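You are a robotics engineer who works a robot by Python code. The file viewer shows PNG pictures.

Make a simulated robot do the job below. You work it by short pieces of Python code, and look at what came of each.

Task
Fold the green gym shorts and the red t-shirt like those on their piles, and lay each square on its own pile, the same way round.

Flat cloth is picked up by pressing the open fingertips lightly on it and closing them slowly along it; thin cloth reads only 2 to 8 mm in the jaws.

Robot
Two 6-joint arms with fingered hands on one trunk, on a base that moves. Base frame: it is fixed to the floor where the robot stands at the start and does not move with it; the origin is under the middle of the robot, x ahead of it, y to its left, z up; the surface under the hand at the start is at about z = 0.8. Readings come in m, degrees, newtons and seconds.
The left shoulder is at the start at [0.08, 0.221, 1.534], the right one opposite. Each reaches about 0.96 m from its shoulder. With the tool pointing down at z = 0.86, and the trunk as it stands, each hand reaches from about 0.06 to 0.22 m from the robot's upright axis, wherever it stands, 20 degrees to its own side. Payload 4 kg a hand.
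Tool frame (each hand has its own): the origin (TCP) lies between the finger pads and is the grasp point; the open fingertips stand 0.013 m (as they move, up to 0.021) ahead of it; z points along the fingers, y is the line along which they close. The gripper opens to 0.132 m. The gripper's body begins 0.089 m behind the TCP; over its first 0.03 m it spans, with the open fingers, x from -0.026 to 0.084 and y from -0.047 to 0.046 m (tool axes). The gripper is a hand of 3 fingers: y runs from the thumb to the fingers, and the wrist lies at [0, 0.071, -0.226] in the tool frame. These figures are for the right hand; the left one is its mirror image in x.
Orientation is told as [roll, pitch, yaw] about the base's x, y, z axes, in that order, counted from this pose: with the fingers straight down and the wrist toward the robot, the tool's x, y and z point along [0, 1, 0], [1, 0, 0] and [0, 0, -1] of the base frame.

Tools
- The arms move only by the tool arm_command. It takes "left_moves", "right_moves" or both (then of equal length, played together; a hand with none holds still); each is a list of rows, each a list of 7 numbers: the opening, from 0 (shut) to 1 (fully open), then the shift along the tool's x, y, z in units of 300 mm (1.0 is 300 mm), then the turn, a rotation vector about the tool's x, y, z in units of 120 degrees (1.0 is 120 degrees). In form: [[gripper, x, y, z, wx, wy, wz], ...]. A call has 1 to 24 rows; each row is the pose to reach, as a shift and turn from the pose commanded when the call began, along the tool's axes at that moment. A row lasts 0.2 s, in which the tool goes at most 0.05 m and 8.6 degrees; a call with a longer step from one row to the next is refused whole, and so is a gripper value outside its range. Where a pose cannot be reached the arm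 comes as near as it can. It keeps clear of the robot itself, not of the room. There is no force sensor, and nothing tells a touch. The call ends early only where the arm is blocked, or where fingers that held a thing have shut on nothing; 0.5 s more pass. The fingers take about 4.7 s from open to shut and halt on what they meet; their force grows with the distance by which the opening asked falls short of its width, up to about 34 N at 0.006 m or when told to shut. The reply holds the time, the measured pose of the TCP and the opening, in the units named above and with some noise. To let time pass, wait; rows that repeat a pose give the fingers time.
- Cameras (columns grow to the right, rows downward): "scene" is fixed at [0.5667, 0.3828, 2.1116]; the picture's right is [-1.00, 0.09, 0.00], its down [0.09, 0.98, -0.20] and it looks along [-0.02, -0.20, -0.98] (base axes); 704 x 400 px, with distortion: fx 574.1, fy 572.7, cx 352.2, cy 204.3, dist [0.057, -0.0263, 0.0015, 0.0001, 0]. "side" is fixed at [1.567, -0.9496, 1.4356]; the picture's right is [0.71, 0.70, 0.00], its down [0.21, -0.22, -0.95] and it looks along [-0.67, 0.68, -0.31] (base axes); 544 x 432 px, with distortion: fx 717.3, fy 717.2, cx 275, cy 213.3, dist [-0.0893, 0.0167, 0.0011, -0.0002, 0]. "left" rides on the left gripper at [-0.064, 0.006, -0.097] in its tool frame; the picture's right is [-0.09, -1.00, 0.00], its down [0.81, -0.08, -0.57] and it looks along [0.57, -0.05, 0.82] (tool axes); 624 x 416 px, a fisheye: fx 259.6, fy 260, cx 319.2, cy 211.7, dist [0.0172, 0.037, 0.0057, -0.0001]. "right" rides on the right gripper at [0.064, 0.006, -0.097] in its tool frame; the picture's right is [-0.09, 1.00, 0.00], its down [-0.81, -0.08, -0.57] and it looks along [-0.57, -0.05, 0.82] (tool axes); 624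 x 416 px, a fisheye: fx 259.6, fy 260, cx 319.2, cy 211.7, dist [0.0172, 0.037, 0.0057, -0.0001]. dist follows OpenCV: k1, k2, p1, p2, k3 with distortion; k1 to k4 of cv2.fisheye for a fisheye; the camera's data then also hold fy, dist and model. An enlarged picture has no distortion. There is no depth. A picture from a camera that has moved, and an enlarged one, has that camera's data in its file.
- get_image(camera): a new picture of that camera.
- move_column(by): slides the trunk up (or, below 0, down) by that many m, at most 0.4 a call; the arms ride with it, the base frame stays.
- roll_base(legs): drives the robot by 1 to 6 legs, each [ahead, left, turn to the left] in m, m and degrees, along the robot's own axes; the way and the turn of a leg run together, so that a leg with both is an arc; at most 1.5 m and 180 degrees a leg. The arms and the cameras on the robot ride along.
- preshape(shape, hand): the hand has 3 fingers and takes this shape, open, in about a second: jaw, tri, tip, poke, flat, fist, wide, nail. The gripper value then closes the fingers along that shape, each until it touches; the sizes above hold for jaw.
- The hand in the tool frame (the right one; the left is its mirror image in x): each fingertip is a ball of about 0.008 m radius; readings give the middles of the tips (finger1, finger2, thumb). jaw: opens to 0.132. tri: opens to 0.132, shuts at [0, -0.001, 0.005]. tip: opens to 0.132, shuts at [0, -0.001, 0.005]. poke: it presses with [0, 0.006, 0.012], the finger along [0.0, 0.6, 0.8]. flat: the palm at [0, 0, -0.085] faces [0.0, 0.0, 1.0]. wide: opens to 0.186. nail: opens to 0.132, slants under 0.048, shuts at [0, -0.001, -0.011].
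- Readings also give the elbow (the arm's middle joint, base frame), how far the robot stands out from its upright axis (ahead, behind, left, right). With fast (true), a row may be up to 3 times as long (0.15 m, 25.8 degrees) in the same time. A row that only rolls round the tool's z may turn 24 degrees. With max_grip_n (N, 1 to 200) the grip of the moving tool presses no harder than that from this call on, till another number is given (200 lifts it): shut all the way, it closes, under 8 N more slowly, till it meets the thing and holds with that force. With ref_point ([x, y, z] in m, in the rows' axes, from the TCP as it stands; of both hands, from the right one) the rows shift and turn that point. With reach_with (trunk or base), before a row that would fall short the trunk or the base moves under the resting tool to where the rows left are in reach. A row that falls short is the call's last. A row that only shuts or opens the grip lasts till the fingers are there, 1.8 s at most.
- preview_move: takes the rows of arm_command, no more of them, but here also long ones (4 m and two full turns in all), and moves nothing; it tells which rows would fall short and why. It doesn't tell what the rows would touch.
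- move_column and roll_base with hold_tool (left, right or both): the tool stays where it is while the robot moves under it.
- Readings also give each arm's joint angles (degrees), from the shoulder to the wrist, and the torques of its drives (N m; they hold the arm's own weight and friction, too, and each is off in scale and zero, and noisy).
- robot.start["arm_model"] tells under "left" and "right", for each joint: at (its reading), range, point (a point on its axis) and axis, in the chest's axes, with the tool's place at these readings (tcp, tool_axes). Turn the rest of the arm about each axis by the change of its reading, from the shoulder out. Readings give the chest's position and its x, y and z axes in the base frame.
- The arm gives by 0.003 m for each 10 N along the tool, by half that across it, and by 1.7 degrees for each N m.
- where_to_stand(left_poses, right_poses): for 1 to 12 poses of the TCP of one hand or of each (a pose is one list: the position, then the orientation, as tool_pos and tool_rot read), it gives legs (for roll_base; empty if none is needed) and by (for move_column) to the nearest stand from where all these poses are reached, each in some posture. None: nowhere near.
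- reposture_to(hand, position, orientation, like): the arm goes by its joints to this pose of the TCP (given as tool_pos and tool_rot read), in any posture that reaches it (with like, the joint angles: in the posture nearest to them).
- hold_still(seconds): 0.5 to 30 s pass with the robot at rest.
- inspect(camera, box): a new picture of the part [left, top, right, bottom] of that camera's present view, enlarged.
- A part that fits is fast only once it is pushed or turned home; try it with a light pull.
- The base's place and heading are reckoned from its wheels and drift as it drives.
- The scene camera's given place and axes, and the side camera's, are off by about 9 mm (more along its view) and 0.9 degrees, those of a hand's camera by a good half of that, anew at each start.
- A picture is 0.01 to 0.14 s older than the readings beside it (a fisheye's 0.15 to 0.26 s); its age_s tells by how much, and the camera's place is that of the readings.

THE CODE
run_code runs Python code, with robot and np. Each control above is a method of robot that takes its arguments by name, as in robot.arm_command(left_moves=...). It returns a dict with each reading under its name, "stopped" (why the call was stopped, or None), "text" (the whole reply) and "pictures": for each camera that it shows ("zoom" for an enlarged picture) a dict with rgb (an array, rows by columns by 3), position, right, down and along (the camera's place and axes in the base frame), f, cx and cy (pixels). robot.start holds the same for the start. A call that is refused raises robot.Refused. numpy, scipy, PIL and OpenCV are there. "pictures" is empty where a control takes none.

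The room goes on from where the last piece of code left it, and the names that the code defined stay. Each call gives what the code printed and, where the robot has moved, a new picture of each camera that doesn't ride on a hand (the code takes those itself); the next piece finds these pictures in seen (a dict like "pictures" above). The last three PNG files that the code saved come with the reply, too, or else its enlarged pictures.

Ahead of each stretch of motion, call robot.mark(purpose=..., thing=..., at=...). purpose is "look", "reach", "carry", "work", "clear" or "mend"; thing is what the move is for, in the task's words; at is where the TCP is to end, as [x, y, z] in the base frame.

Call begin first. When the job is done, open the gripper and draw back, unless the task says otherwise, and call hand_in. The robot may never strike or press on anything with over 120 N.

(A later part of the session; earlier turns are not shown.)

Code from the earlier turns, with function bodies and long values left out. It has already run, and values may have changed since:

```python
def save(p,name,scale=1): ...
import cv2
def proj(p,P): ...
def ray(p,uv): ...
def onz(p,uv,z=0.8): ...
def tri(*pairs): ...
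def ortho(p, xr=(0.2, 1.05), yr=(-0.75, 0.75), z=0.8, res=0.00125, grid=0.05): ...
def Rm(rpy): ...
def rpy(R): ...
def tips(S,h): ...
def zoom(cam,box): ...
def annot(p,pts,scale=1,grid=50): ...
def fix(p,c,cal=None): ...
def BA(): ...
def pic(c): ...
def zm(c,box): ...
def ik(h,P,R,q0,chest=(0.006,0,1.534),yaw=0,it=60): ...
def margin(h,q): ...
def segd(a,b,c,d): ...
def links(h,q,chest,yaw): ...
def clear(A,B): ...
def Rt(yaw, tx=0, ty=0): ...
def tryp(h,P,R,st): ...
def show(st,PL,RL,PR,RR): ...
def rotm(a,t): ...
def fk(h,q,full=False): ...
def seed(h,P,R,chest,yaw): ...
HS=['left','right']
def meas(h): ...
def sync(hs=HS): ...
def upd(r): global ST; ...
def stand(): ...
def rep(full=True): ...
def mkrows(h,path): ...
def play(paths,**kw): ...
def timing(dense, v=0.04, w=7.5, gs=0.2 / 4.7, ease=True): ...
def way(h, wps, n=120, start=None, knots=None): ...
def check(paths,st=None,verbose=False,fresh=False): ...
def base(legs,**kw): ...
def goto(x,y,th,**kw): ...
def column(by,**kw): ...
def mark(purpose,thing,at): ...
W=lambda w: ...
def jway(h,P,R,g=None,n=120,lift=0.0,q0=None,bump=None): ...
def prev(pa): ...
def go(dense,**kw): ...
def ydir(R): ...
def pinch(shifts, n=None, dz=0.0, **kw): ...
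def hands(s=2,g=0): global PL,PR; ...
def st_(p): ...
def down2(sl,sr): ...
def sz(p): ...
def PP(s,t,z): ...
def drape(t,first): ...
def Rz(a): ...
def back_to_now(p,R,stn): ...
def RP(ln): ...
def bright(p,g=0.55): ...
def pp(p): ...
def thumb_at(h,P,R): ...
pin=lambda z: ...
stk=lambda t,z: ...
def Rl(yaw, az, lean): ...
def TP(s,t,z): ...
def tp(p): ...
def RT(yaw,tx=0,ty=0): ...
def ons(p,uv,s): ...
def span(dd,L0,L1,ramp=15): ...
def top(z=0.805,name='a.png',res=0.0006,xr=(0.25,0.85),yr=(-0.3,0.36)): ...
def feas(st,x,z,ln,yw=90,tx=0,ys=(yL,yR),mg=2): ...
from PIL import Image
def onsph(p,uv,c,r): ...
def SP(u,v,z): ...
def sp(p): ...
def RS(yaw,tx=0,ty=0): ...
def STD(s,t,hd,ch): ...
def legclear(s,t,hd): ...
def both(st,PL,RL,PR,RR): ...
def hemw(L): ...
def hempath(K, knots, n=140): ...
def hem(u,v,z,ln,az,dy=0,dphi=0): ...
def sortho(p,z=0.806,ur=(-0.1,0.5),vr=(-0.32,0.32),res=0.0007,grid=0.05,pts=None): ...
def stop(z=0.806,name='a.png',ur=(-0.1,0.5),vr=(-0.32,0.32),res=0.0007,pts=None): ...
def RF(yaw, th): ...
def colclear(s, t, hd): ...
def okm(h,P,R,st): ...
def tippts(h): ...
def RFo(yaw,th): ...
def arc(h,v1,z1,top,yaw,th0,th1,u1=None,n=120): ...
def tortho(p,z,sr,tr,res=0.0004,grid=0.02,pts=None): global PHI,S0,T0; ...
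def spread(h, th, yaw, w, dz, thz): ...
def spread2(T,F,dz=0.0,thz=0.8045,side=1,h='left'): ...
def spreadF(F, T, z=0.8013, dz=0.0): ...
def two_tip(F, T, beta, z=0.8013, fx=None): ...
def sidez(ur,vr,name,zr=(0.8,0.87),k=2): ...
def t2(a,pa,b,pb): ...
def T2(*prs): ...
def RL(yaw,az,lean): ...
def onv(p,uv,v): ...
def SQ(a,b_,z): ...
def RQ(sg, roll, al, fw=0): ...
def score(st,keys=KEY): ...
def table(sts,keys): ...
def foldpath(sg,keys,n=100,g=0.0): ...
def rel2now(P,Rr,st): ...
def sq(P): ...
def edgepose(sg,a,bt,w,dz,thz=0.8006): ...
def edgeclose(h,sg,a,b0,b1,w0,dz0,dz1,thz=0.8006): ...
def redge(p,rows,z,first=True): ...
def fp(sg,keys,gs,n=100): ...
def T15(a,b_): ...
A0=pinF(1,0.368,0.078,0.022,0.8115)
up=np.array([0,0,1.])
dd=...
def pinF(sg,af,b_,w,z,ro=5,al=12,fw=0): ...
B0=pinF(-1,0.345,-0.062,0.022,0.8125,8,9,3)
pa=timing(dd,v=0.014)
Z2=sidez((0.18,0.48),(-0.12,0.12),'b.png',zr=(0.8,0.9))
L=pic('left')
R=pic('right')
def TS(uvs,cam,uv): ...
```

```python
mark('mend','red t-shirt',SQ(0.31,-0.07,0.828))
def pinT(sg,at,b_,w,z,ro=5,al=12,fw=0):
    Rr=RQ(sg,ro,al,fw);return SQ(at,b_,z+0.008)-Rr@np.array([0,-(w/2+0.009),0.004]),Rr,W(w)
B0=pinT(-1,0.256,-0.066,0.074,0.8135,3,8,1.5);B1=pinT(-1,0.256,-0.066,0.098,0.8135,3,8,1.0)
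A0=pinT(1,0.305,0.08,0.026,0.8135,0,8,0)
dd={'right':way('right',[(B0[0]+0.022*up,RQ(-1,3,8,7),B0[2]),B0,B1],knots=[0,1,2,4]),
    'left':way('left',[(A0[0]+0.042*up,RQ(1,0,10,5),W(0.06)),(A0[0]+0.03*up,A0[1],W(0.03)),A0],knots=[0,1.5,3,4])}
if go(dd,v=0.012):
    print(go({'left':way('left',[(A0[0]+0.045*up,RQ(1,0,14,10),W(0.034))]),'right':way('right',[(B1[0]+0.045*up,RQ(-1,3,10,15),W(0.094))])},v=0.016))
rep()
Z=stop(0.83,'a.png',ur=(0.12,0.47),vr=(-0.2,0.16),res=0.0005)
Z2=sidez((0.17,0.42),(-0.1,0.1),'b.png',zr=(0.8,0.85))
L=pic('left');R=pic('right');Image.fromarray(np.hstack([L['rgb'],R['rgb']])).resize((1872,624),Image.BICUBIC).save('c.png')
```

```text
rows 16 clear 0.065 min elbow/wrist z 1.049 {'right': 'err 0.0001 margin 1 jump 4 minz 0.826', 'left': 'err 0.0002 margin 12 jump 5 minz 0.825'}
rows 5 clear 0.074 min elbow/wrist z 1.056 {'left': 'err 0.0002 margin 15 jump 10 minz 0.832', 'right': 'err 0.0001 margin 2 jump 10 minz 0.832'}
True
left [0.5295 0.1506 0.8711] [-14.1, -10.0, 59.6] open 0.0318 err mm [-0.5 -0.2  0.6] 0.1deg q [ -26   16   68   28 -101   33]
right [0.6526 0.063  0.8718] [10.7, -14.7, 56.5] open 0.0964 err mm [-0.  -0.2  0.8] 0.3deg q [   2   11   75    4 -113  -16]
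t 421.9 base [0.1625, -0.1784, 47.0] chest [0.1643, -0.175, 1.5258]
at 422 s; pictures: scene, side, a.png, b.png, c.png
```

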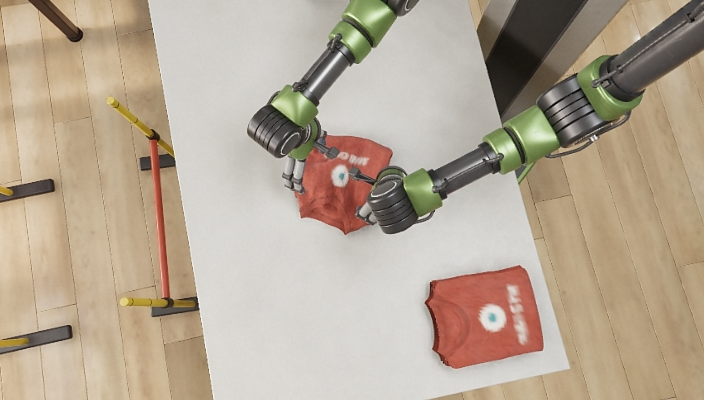

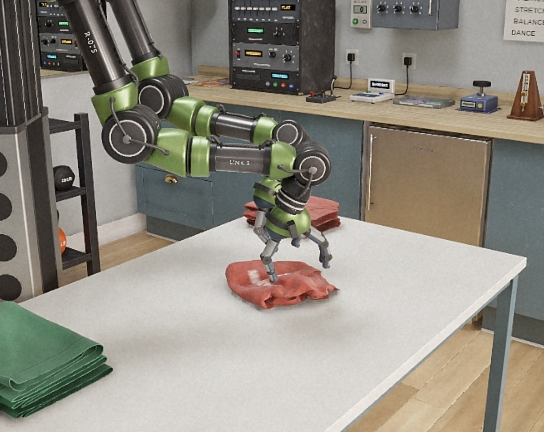

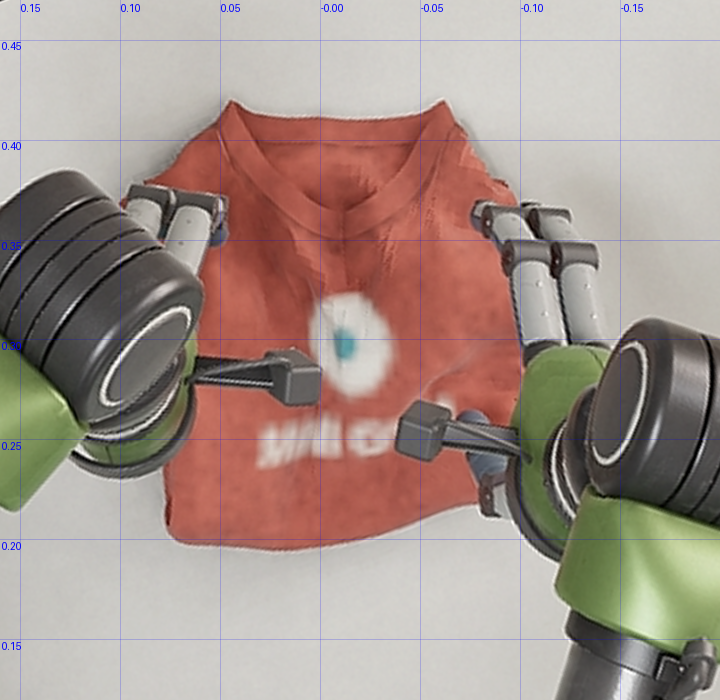

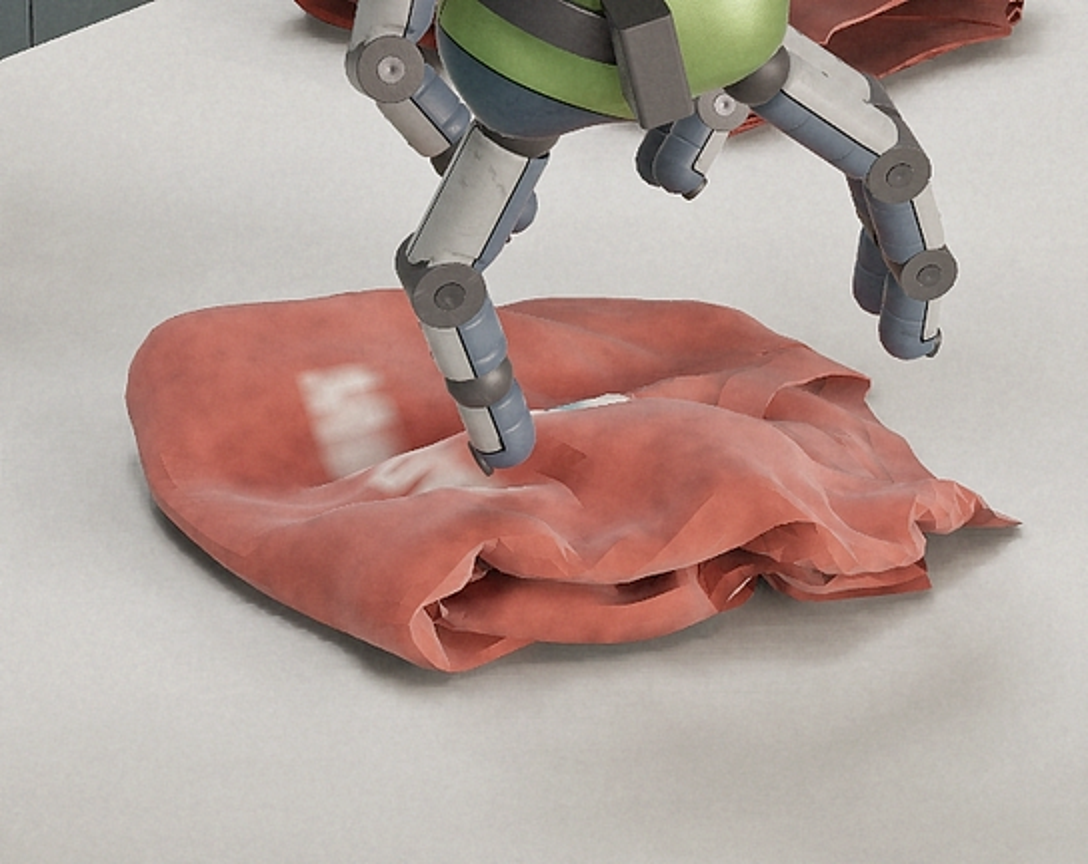

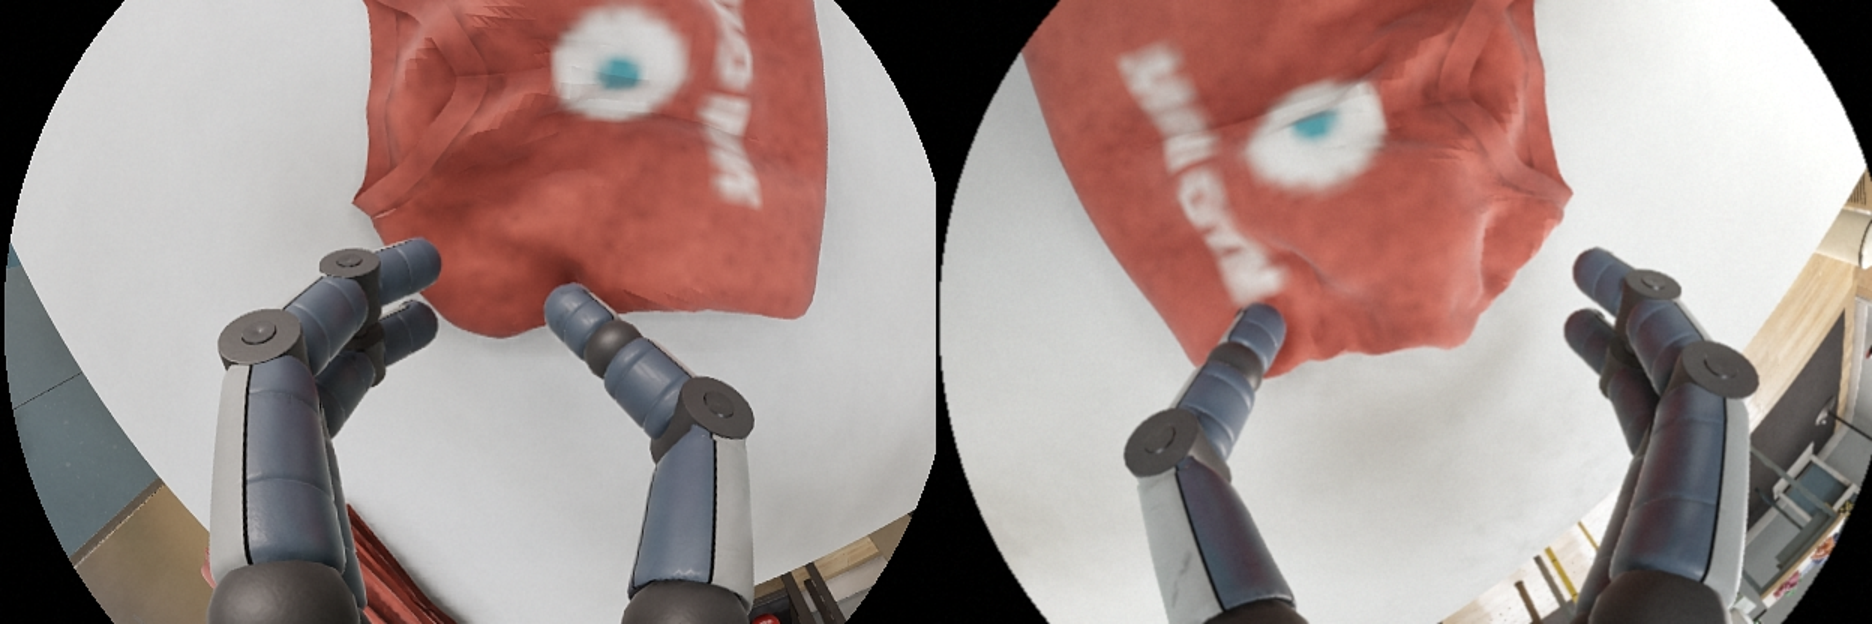

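```python
from scipy import ndimage as ndi
def hmap(cams,frame,ur,vr,zs,res=0.001,sig=7):
    us=np.arange(ur[1],ur[0],-res);vs=np.arange(vr[1],vr[0],-res);U,V=np.meshgrid(us,vs,indexing='ij');SC=[]
    for z in zs:
        o=frame(0,0,z);P=o+U[...,None]*(frame(1,0,z)-o)+V[...,None]*(frame(0,1,z)-o);I=[]
        for c in cams:
            uv=proj(c,P).astype(np.float32);im=cv2.remap(np.asarray(c['rgb']).astype(np.float32),uv[...,0],uv[...,1],cv2.INTER_LINEAR)
            ok=((im[...,0]>im[...,2]+12)|(im.min(-1)>150))&(im.sum(-1)>60)
            gq=np.log(im[...,1]+8);gq=ndi.gaussian_filter(gq,1.2)-ndi.gaussian_filter(gq,6);I.append((gq,ndi.gaussian_filter(ok.astype(float),4)>0.97))
        s=np.zeros(U.shape);w=np.zeros(U.shape)
        for i in range(len(I)):
            for j in range(i):
                a,b_=I[i][0],I[j][0];m=(I[i][1]&I[j][1]).astype(float);G=lambda x:ndi.gaussian_filter(x*m,sig)
                ww=ndi.gaussian_filter(m,sig);s+=ww*G(a*b_)/np.sqrt(G(a*a)*G(b_*b_)+1e-10);w+=ww
        SC.append(s/(w+0.7))
    SC=ndi.gaussian_filter(np.array(SC),(0.7,3,3));return us,vs,np.array(zs)[SC.argmax(0)],SC.max(0)
def showh(us,vs,H,C,z0,step=15,th=0.22):
    print('     '+' '.join('%4d'%round(v*1000) for v in vs[::step]))
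    for i in range(0,len(us),step): print('%4d '%round(us[i]*1000)+' '.join(('%4d'%round((H[i,j]-z0)*1000) if C[i,j]>th else '   .') for j in range(0,len(vs),step)))
ZL=zm('left',[200,0,580,240]);ZR=zm('right',[40,0,440,260])
us,vs,H,C=hmap([L,R,Z],SP,(0.19,0.42),(-0.115,0.105),np.arange(0.8,0.868,0.002));showh(us,vs,H,C,0.8)
us,vs,H,C=hmap([L,R],SP,(0.19,0.42),(-0.115,0.105),np.arange(0.8,0.868,0.002));showh(us,vs,H,C,0.8)
Image.fromarray(np.hstack([bright(ZL,0.9)['rgb'],bright(ZR,0.9)['rgb']]).astype(np.uint8)).save('a.png')
```

```text
105   90   75   60   45   30   15    0  -15  -30  -45  -60  -75  -90 -105
 420    .    .    .    .    0    0    0    0    0    0    0    0    .    4    .
 405    .    .    .    .    0    0    0    0    0    0    0    .    8   10    .
 390    .    .    .    .    .   14   12    0    2    0    0    .    .   16   12
 375    .    .    .    .    0   14   12   10   10   12   10   30   18   14   12
 360    .    .    .    .    2   18   22   12   10   14   12    .   20    .    .
 345    .    .    .    .    .   54   36   22   14   24   16   26   20    .    .
 330    .    .    .   20   16   64   26   18   16   14   28    .   36   32    .
 315    .    .    .    .   12    2   10   14   16   22   38    .    .    .    .
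 300    .    .    .    .   40   12   12   16   16   38   36    .    .   64    .
 285    .    .    .    .    .    .   16   20   22    0    .    .    .   66   58
 270    .    .    .   38    .    .   18   18   16    0    .    .    .    .   50
 255    .    .    .   24    .   54   32   20   52   32   26    .    .    .   36
 240    .    .    .   20    .   26   26   20   50   26   24   54    .    .    .
 225   34   16   14   16    .    .    .   28   34   32   24   50   50    .    .
 210   16   16   14   14   36   30   30   28   26   28   30   48   50    .    .
 195   22   24   36   40   34   28   28   26   26   28   44   46   42   32    .
      105   90   75   60   45   30   15    0  -15  -30  -45  -60  -75  -90 -105
 420    .    .    .    .    .    .    0    2    2    0    0    0    .    .    .
 405    .    .    .    .    .    .    0    2    2    0    0    0    .    .    .
 390    .    .    .    .    .    .    6    6    4    2    2    .    .    .    .
 375    .    .    .    .    .    .    .   12   14   16    6    .    .    .    .
 360    .    .    .    .    .    .   24   20   20   22   16    .    .    .    .
 345    .    .    .    .    .    .    .   24   20   22   18    .    .    .    .
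 330    .    .    .    .    .    .    .   26   26   26    .    .    .    .    .
 315    .    .    .    .    .    .    .   22   24   26    .    .    .    .    .
 300    .    .    .    .    .   14   18   18   22   34    .    .    .    .    .
 285    .    .    .    .    .    .   18   18   22   36    .    .    .    .    .
 270    .    .    .    .    .    .   20   18   24   34    .    .    .    .    .
 255    .    .    .    .    .   24   26   16   22   26   24    .    .    .    .
 240    .    .    .    .    .   32   26   16   22   24   24    .    .    .    .
 225    .    .    .    .    .   30   24   14   20   22   20    .    .    .    .
 210    .    .    .    .    .   28   28   14   16   18   20    .    .    .    .
 195    .    .    .    8   10   28   26   22   16   16   18   16    .    .    .
at 422 s; pictures: a.png
```

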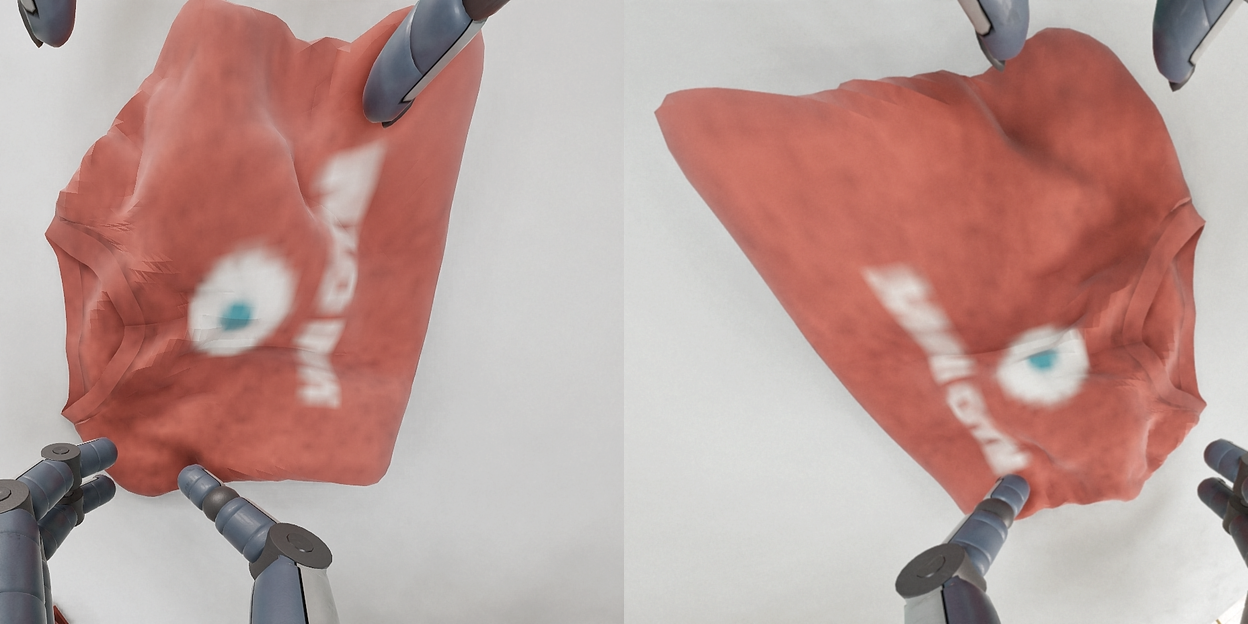

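```python
AX=0.0
def SQ(a,b_,z):
    c,s=np.cos(np.radians(AX)),np.sin(np.radians(AX));return SP(a*c-b_*s,-0.011+a*s+b_*c,z)
def sq(P):
    a=sp(P);c,s=np.cos(np.radians(AX)),np.sin(np.radians(AX));d=a[:2]-[0,-0.011];return np.array([d[0]*c+d[1]*s,-d[0]*s+d[1]*c,a[2]])
mark('work','red t-shirt',SQ(0.3,-0.05,0.828))
B0=pinT(-1,0.28,-0.048,0.022,0.8145,5,7,2);A0=pinT(1,0.228,0.068,0.026,0.8135,-4,10,0)
dd={'right':way('right',[(B0[0]+0.044*up,RQ(-1,3,8,14),W(0.05)),(B0[0]+0.034*up,RQ(-1,4,7,10),W(0.026)),B0],knots=[0,2,3.2,4.2]),
    'left':way('left',[(A0[0]+0.044*up,RQ(1,-4,12,8),W(0.03)),(A0[0]+0.036*up,RQ(1,-4,10,4),W(0.026)),A0],knots=[0,2,3.2,4.2])}
if go(dd,v=0.012):
    mark('reach','red t-shirt',SQ(0.2,0,0.87))
    print(go({'left':way('left',[(A0[0]+0.04*up,RQ(1,-6,12,8),W(0.03)),(SQ(0.198,0.068,0.872),RQ(1,-18,14,16),W(0.044))]),
              'right':way('right',[(B0[0]+0.04*up,RQ(-1,0,8,13),W(0.028)),(SQ(0.215,-0.066,0.872),RQ(-1,-18,14,18),W(0.044))])},v=0.02))
rep()
Z=stop(0.825,'a.png',ur=(0.12,0.47),vr=(-0.2,0.16),res=0.0005)
Z2=sidez((0.17,0.42),(-0.1,0.1),'b.png',zr=(0.8,0.85))
L=pic('left');R=pic('right');Image.fromarray(np.hstack([L['rgb'],R['rgb']])).resize((1872,624),Image.BICUBIC).save('c.png')
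```

```text
rows 18 clear 0.045 min elbow/wrist z 1.049 {'right': 'err 0.0002 margin 0 jump 7 minz 0.827', 'left': 'err 0.0002 margin 13 jump 4 minz 0.826'}
rows 9 clear 0.047 min elbow/wrist z 1.059 {'left': 'err 0.0002 margin 14 jump 7 minz 0.835', 'right': 'err 0.0001 margin 0 jump 10 minz 0.836'}
True
left [0.4775 0.0277 0.8723] [-8.4, -19.5, 44.9] open 0.0424 err mm [-0.4  0.5  0.3] 0.1deg q [-45   2  87  19 -99  40]
right [ 0.605  -0.0175  0.8717] [7.4, -21.4, 81.9] open 0.0432 err mm [-0.4 -0.1 -0.3] 0.5deg q [   4   -6   95   -8 -107  -44]
t 428.6 base [0.1625, -0.1784, 47.0] chest [0.1636, -0.1759, 1.5258]
at 429 s; pictures: scene, side, a.png, b.png, c.png
```

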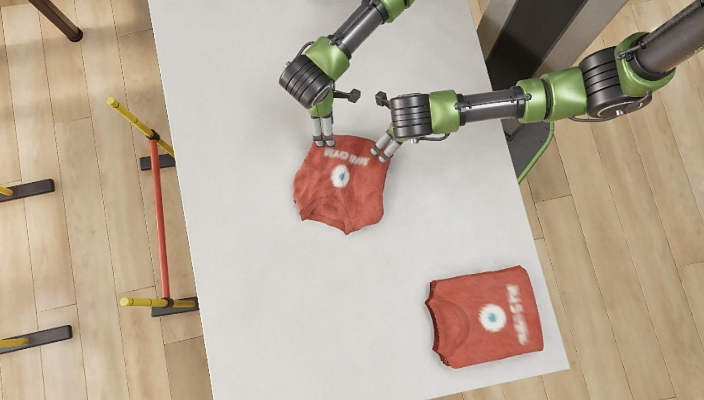

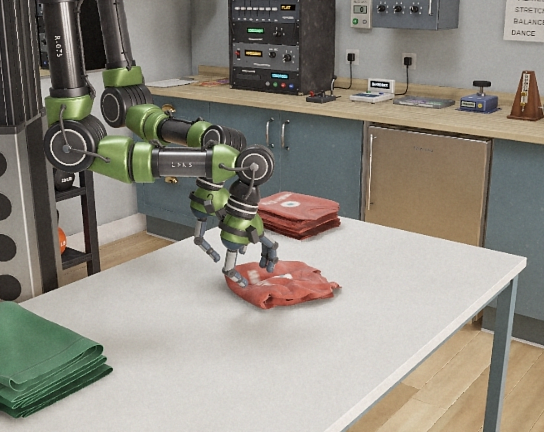

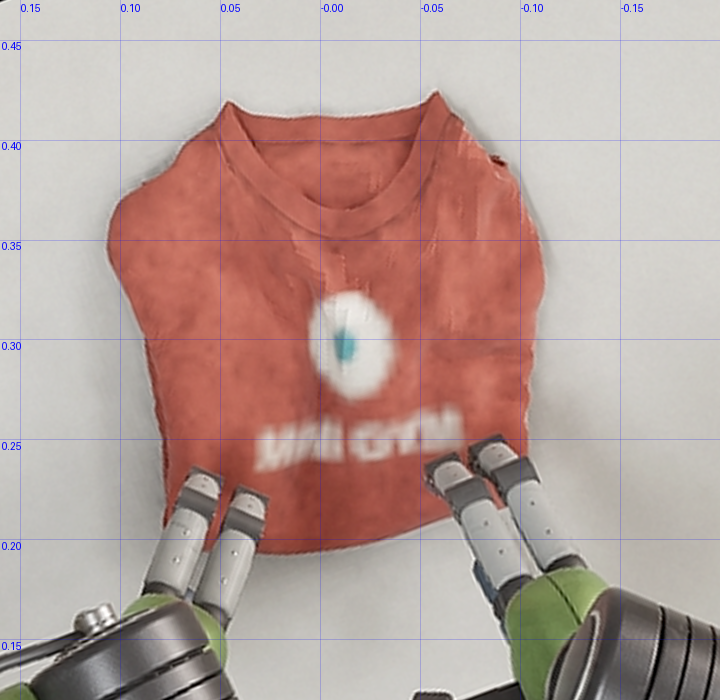

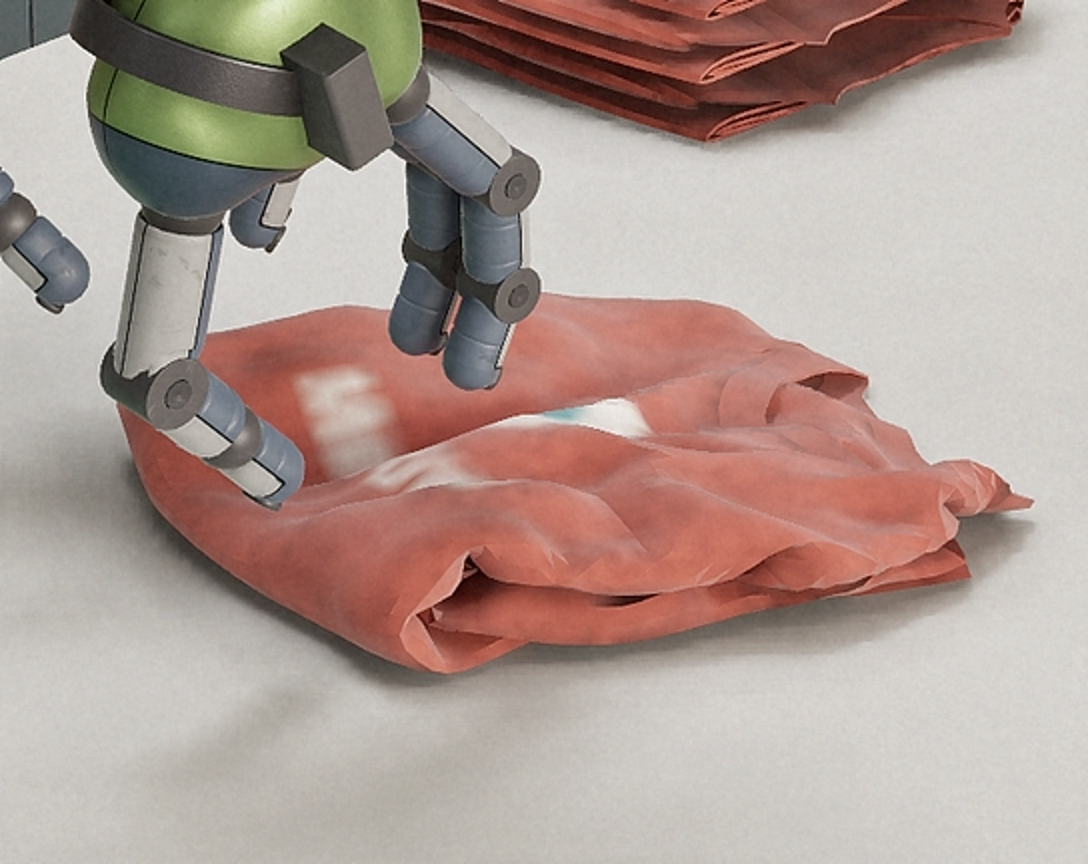

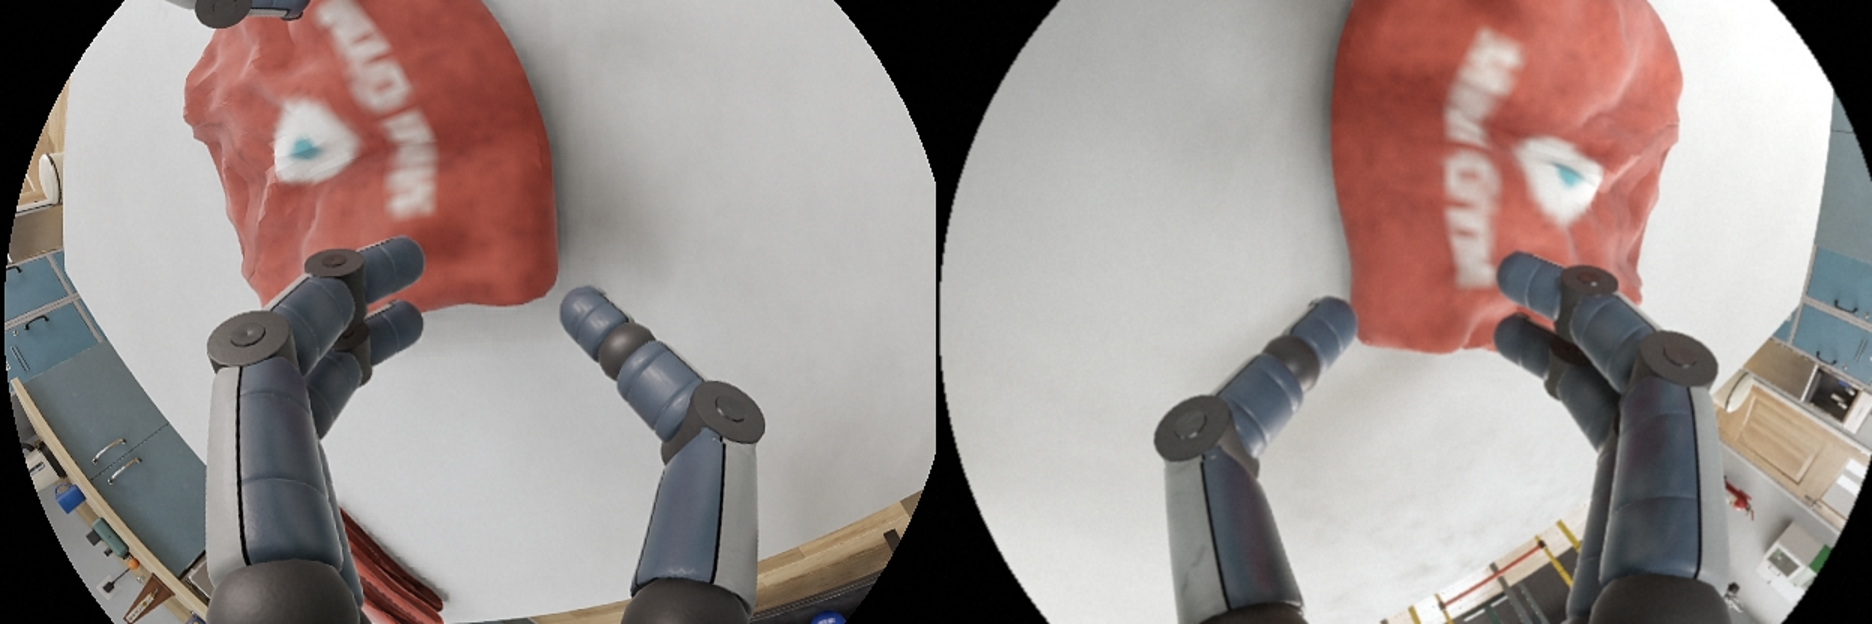

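```python
def sidep(sg,a,bc,zc,w=0.016,ro=20,al=3,fw=1):
    Rr=RQ(sg,ro,al,fw);xin=-0.012 if sg>0 else 0.012
    mid=(np.array([xin,w/2+0.008,0.005])+np.array([0,-(w/2+0.009),0.003]))/2
    return SQ(a,bc,zc)-Rr@mid,Rr,W(w)
A0=sidep(1,0.34,0.124,0.856,fw=4);B0=sidep(-1,0.33,-0.118,0.856,fw=9)
mark('mend','red t-shirt',A0[0])
dd={'left':way('left',[A0]),'right':way('right',[(SQ(0.275,-0.098,0.872),RQ(-1,2,6,17),W(0.03)),B0])}
print(go(dd,v=0.03))
rep();print([sq(SP(*a)).round(3) for h in HS for a in tippts(h)])
L=pic('left');R=pic('right');Image.fromarray(np.hstack([L['rgb'],R['rgb']])).resize((1872,624),Image.BICUBIC).save('c.png')
sortho(bright(L,0.9),0.822,(0.19,0.44),(-0.13,0.15),0.0004,0.02).save('a.png');sortho(bright(R,0.9),0.818,(0.19,0.44),(-0.15,0.13),0.0004,0.02).save('b.png')
```

```text
rows 8 clear 0.074 min elbow/wrist z 1.088 {'left': 'err 0.0002 margin 15 jump 4 minz 0.860', 'right': 'err 0.0000 margin 2 jump 8 minz 0.859'}
True
left [0.4847 0.1807 0.8604] [-4.2, -2.8, 83.5] open 0.0152 err mm [-0.3  0.4  0.8] 0.1deg q [ -20   15   68   33 -100   56]
right [0.7078 0.057  0.8596] [5.8, -7.5, 43.2] open 0.016 err mm [ 0.1 -0.7  0.2] 0.2deg q [   5   22   58    4 -112   -3]
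t 430.8 base [0.1625, -0.1784, 47.0] chest [0.1647, -0.1746, 1.5258]
[array([0.357, 0.124, 0.855]), array([0.348, 0.146, 0.855]), array([0.323, 0.123, 0.855]), array([ 0.347, -0.118,  0.857]), array([ 0.339, -0.141,  0.855]), array([ 0.314, -0.119,  0.854])]
at 431 s; pictures: scene, side, c.png, a.png, b.png
```

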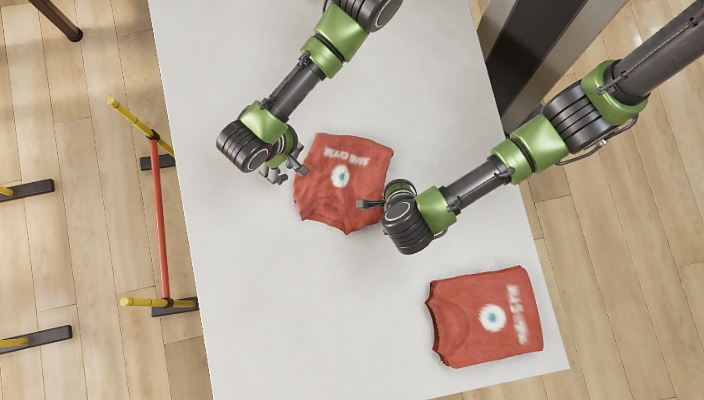

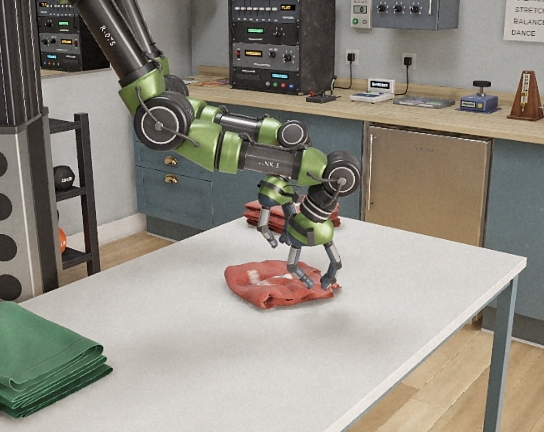

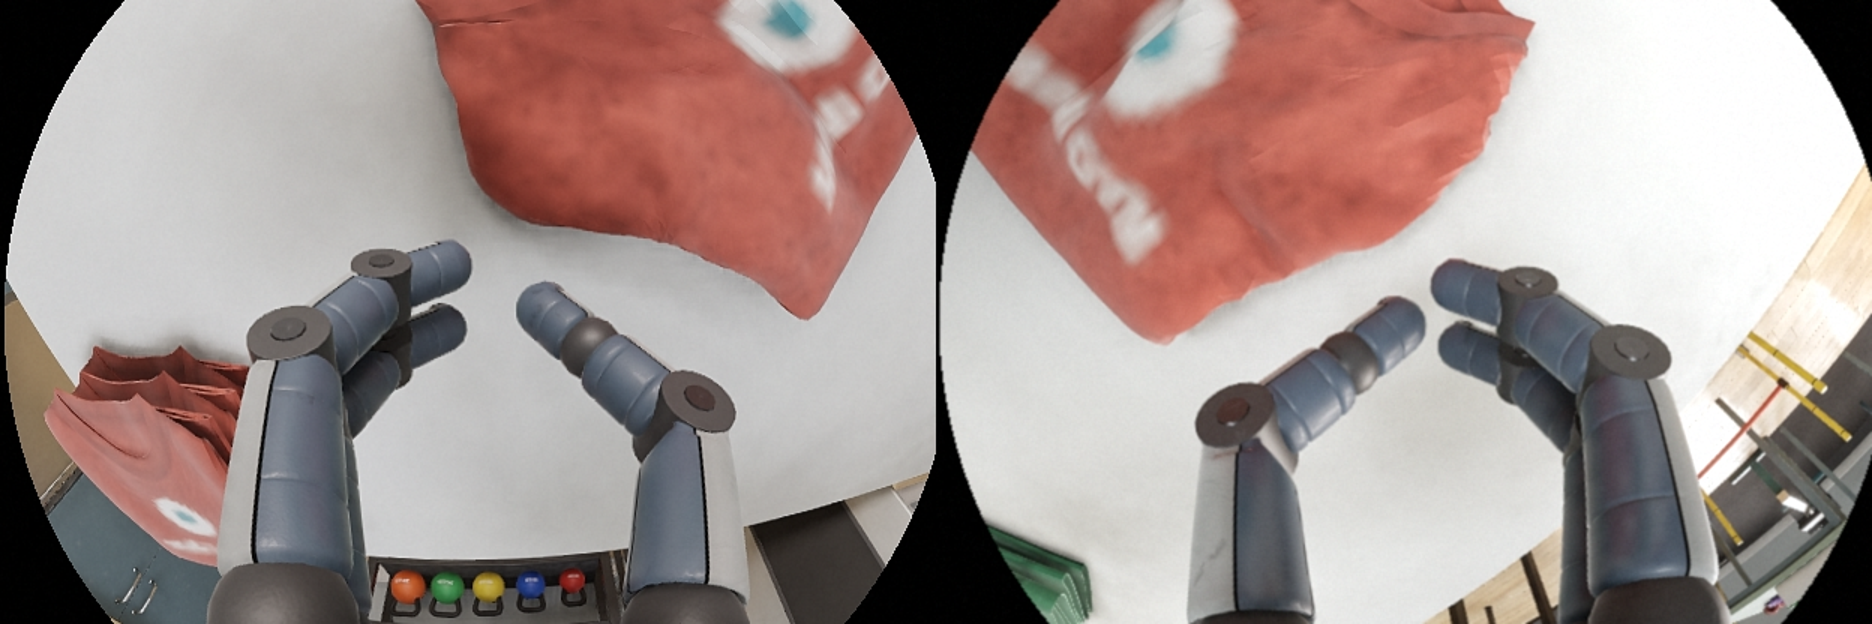

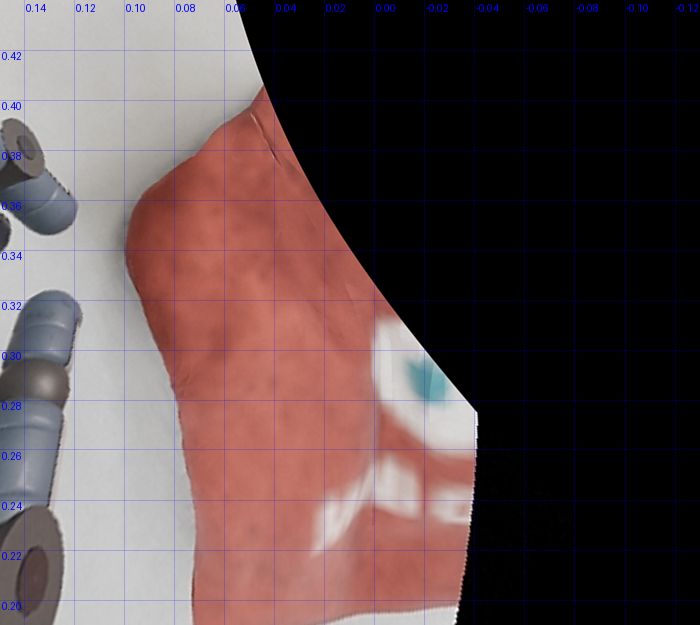

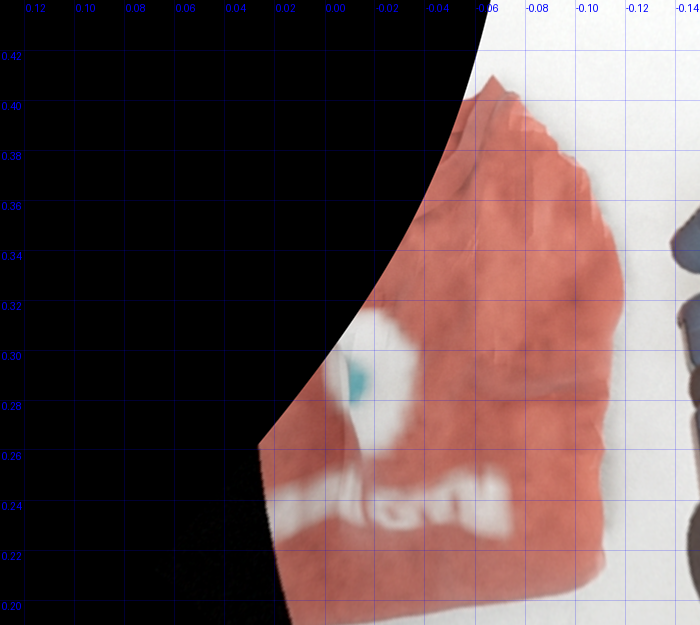

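```python
mark('mend','red t-shirt',SQ(0.335,0.1,0.815))
dd={'left':way('left',[sidep(1,0.34,0.121,0.83),sidep(1,0.34,0.113,0.817),sidep(1,0.34,0.103,0.8115),sidep(1,0.34,0.092,0.8105)]),
    'right':way('right',[sidep(-1,0.326,-0.118,0.83,fw=4),sidep(-1,0.326,-0.111,0.818,fw=2),sidep(-1,0.326,-0.103,0.8115,fw=2),sidep(-1,0.326,-0.094,0.8105,fw=2)])}
print(go(dd,v=0.008))
Z2=sidez((0.17,0.42),(-0.1,0.1),'b.png',zr=(0.8,0.85))
Z=stop(0.825,'a.png',ur=(0.12,0.47),vr=(-0.2,0.16),res=0.0005)
L=pic('left');R=pic('right');Image.fromarray(np.hstack([L['rgb'],R['rgb']])).resize((1872,624),Image.BICUBIC).save('c.png');rep()
```

```text
rows 10 clear 0.100 min elbow/wrist z 1.039 {'left': 'err 0.0001 margin 16 jump 4 minz 0.814', 'right': 'err 0.0001 margin 4 jump 6 minz 0.814'}
True
left [0.5131 0.1667 0.8153] [-3.2, 0.1, 83.4] open 0.016 err mm [-0.6  0.5  1.1] 0.1deg q [-22  24  44  35 -90  51]
right [0.6854 0.0654 0.815 ] [3.2, -0.8, 43.4] open 0.0156 err mm [0.8 0.2 0.9] 0.3deg q [   1   31   33    4 -103    0]
t 433.3 base [0.1625, -0.1784, 47.0] chest [0.1645, -0.1747, 1.5259]
at 435 s; pictures: scene, side, b.png, a.png, c.png
```

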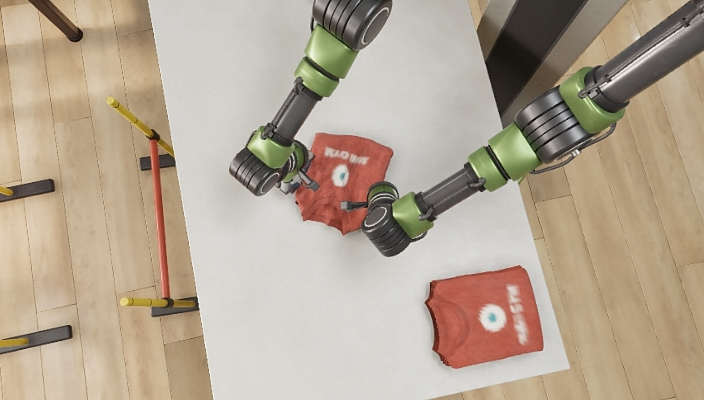

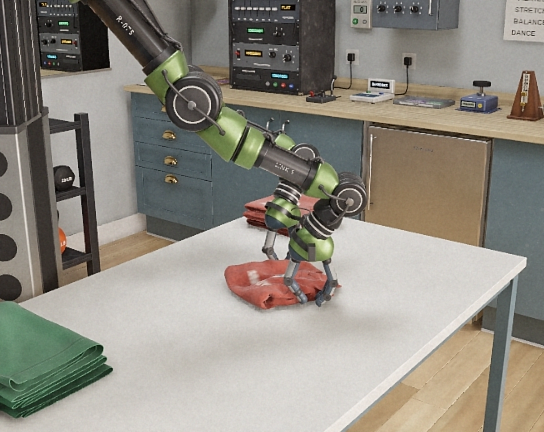

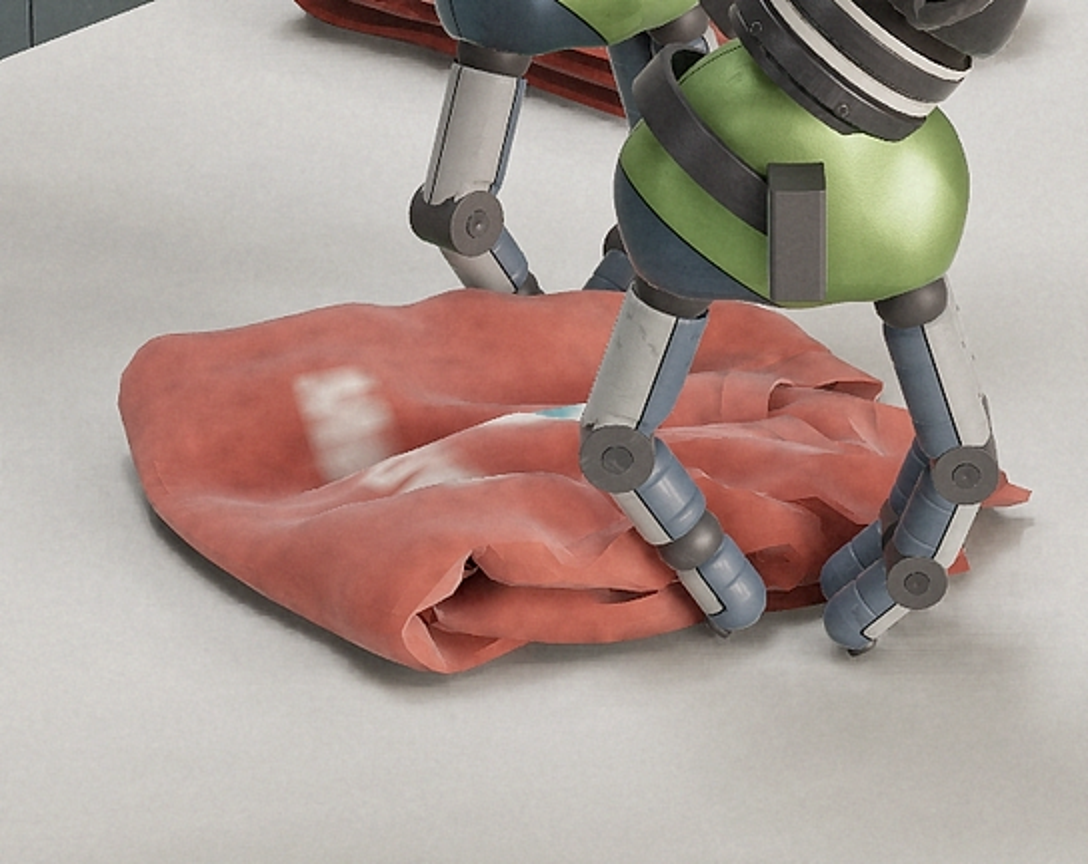

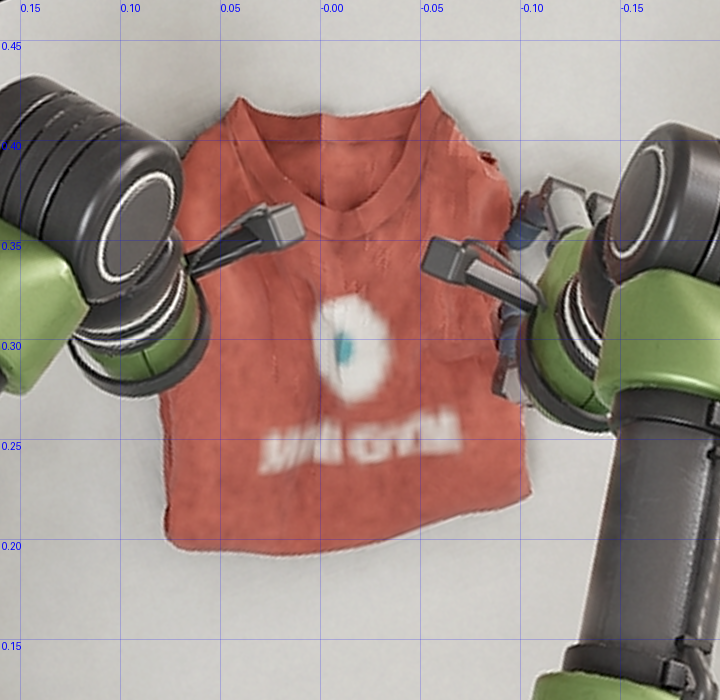

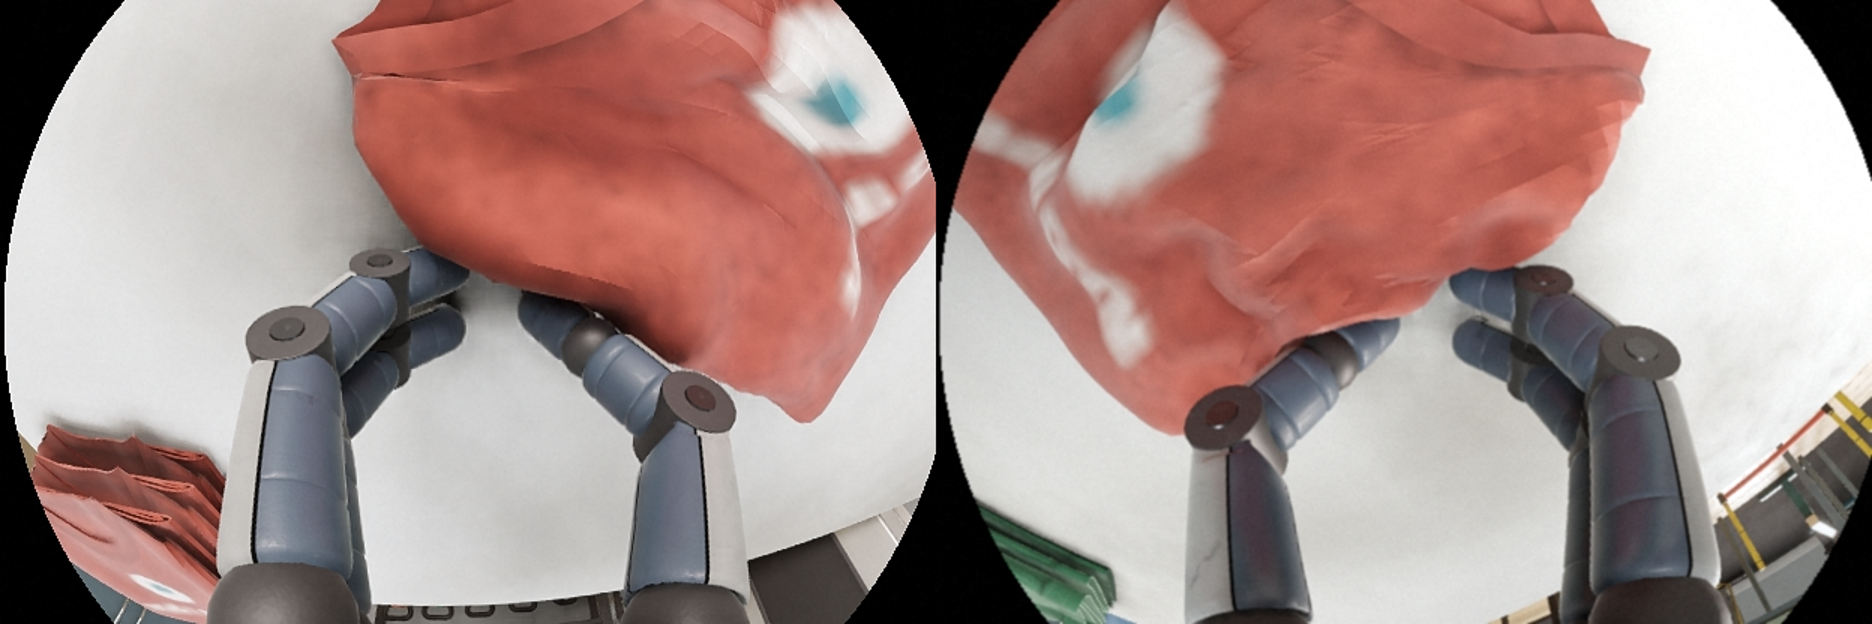

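```python
mark('reach','red t-shirt',SQ(0.2,0,0.87))
dd={'left':way('left',[sidep(1,0.34,0.112,0.813),sidep(1,0.31,0.122,0.85,w=0.024,ro=10,al=6,fw=6),(SQ(0.192,0.066,0.87),RQ(1,-15,14,18),W(0.044))],knots=[0,1,2,4]),
    'right':way('right',[sidep(-1,0.326,-0.114,0.813,fw=2),sidep(-1,0.30,-0.124,0.85,w=0.024,ro=10,al=6,fw=12),(SQ(0.208,-0.072,0.87),RQ(-1,-15,14,20),W(0.044))],knots=[0,1,2,4])}
print(go(dd,v=0.025))
Z2=sidez((0.17,0.42),(-0.1,0.1),'b.png',zr=(0.8,0.85))
Z=stop(0.822,'a.png',ur=(0.12,0.47),vr=(-0.2,0.16),res=0.0005)
L=pic('left');R=pic('right');Image.fromarray(np.hstack([np.asarray(sortho(bright(c,0.9),0.812,(0.15,0.3),(-0.13,0.11),0.0003,0.02)) for c in (L,R)])).save('c.png');rep()
```

```text
rows 11 clear 0.069 min elbow/wrist z 1.040 {'left': 'err 0.0001 margin 14 jump 11 minz 0.815', 'right': 'err 0.0001 margin 4 jump 17 minz 0.815'}
True
left [0.4763 0.021  0.8702] [-8.8, -21.1, 48.0] open 0.0434 err mm [-0.7  0.1  0.2] 0.2deg q [-47   1  88  19 -96  44]
right [ 0.6077 -0.0265  0.87  ] [7.8, -22.9, 79.1] open 0.043 err mm [ 0.  -0.2  0. ] 0.5deg q [   7   -7   96   -6 -106  -44]
t 437.9 base [0.1625, -0.1784, 47.0] chest [0.1637, -0.1758, 1.5258]
at 438 s; pictures: scene, side, b.png, a.png, c.png
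```

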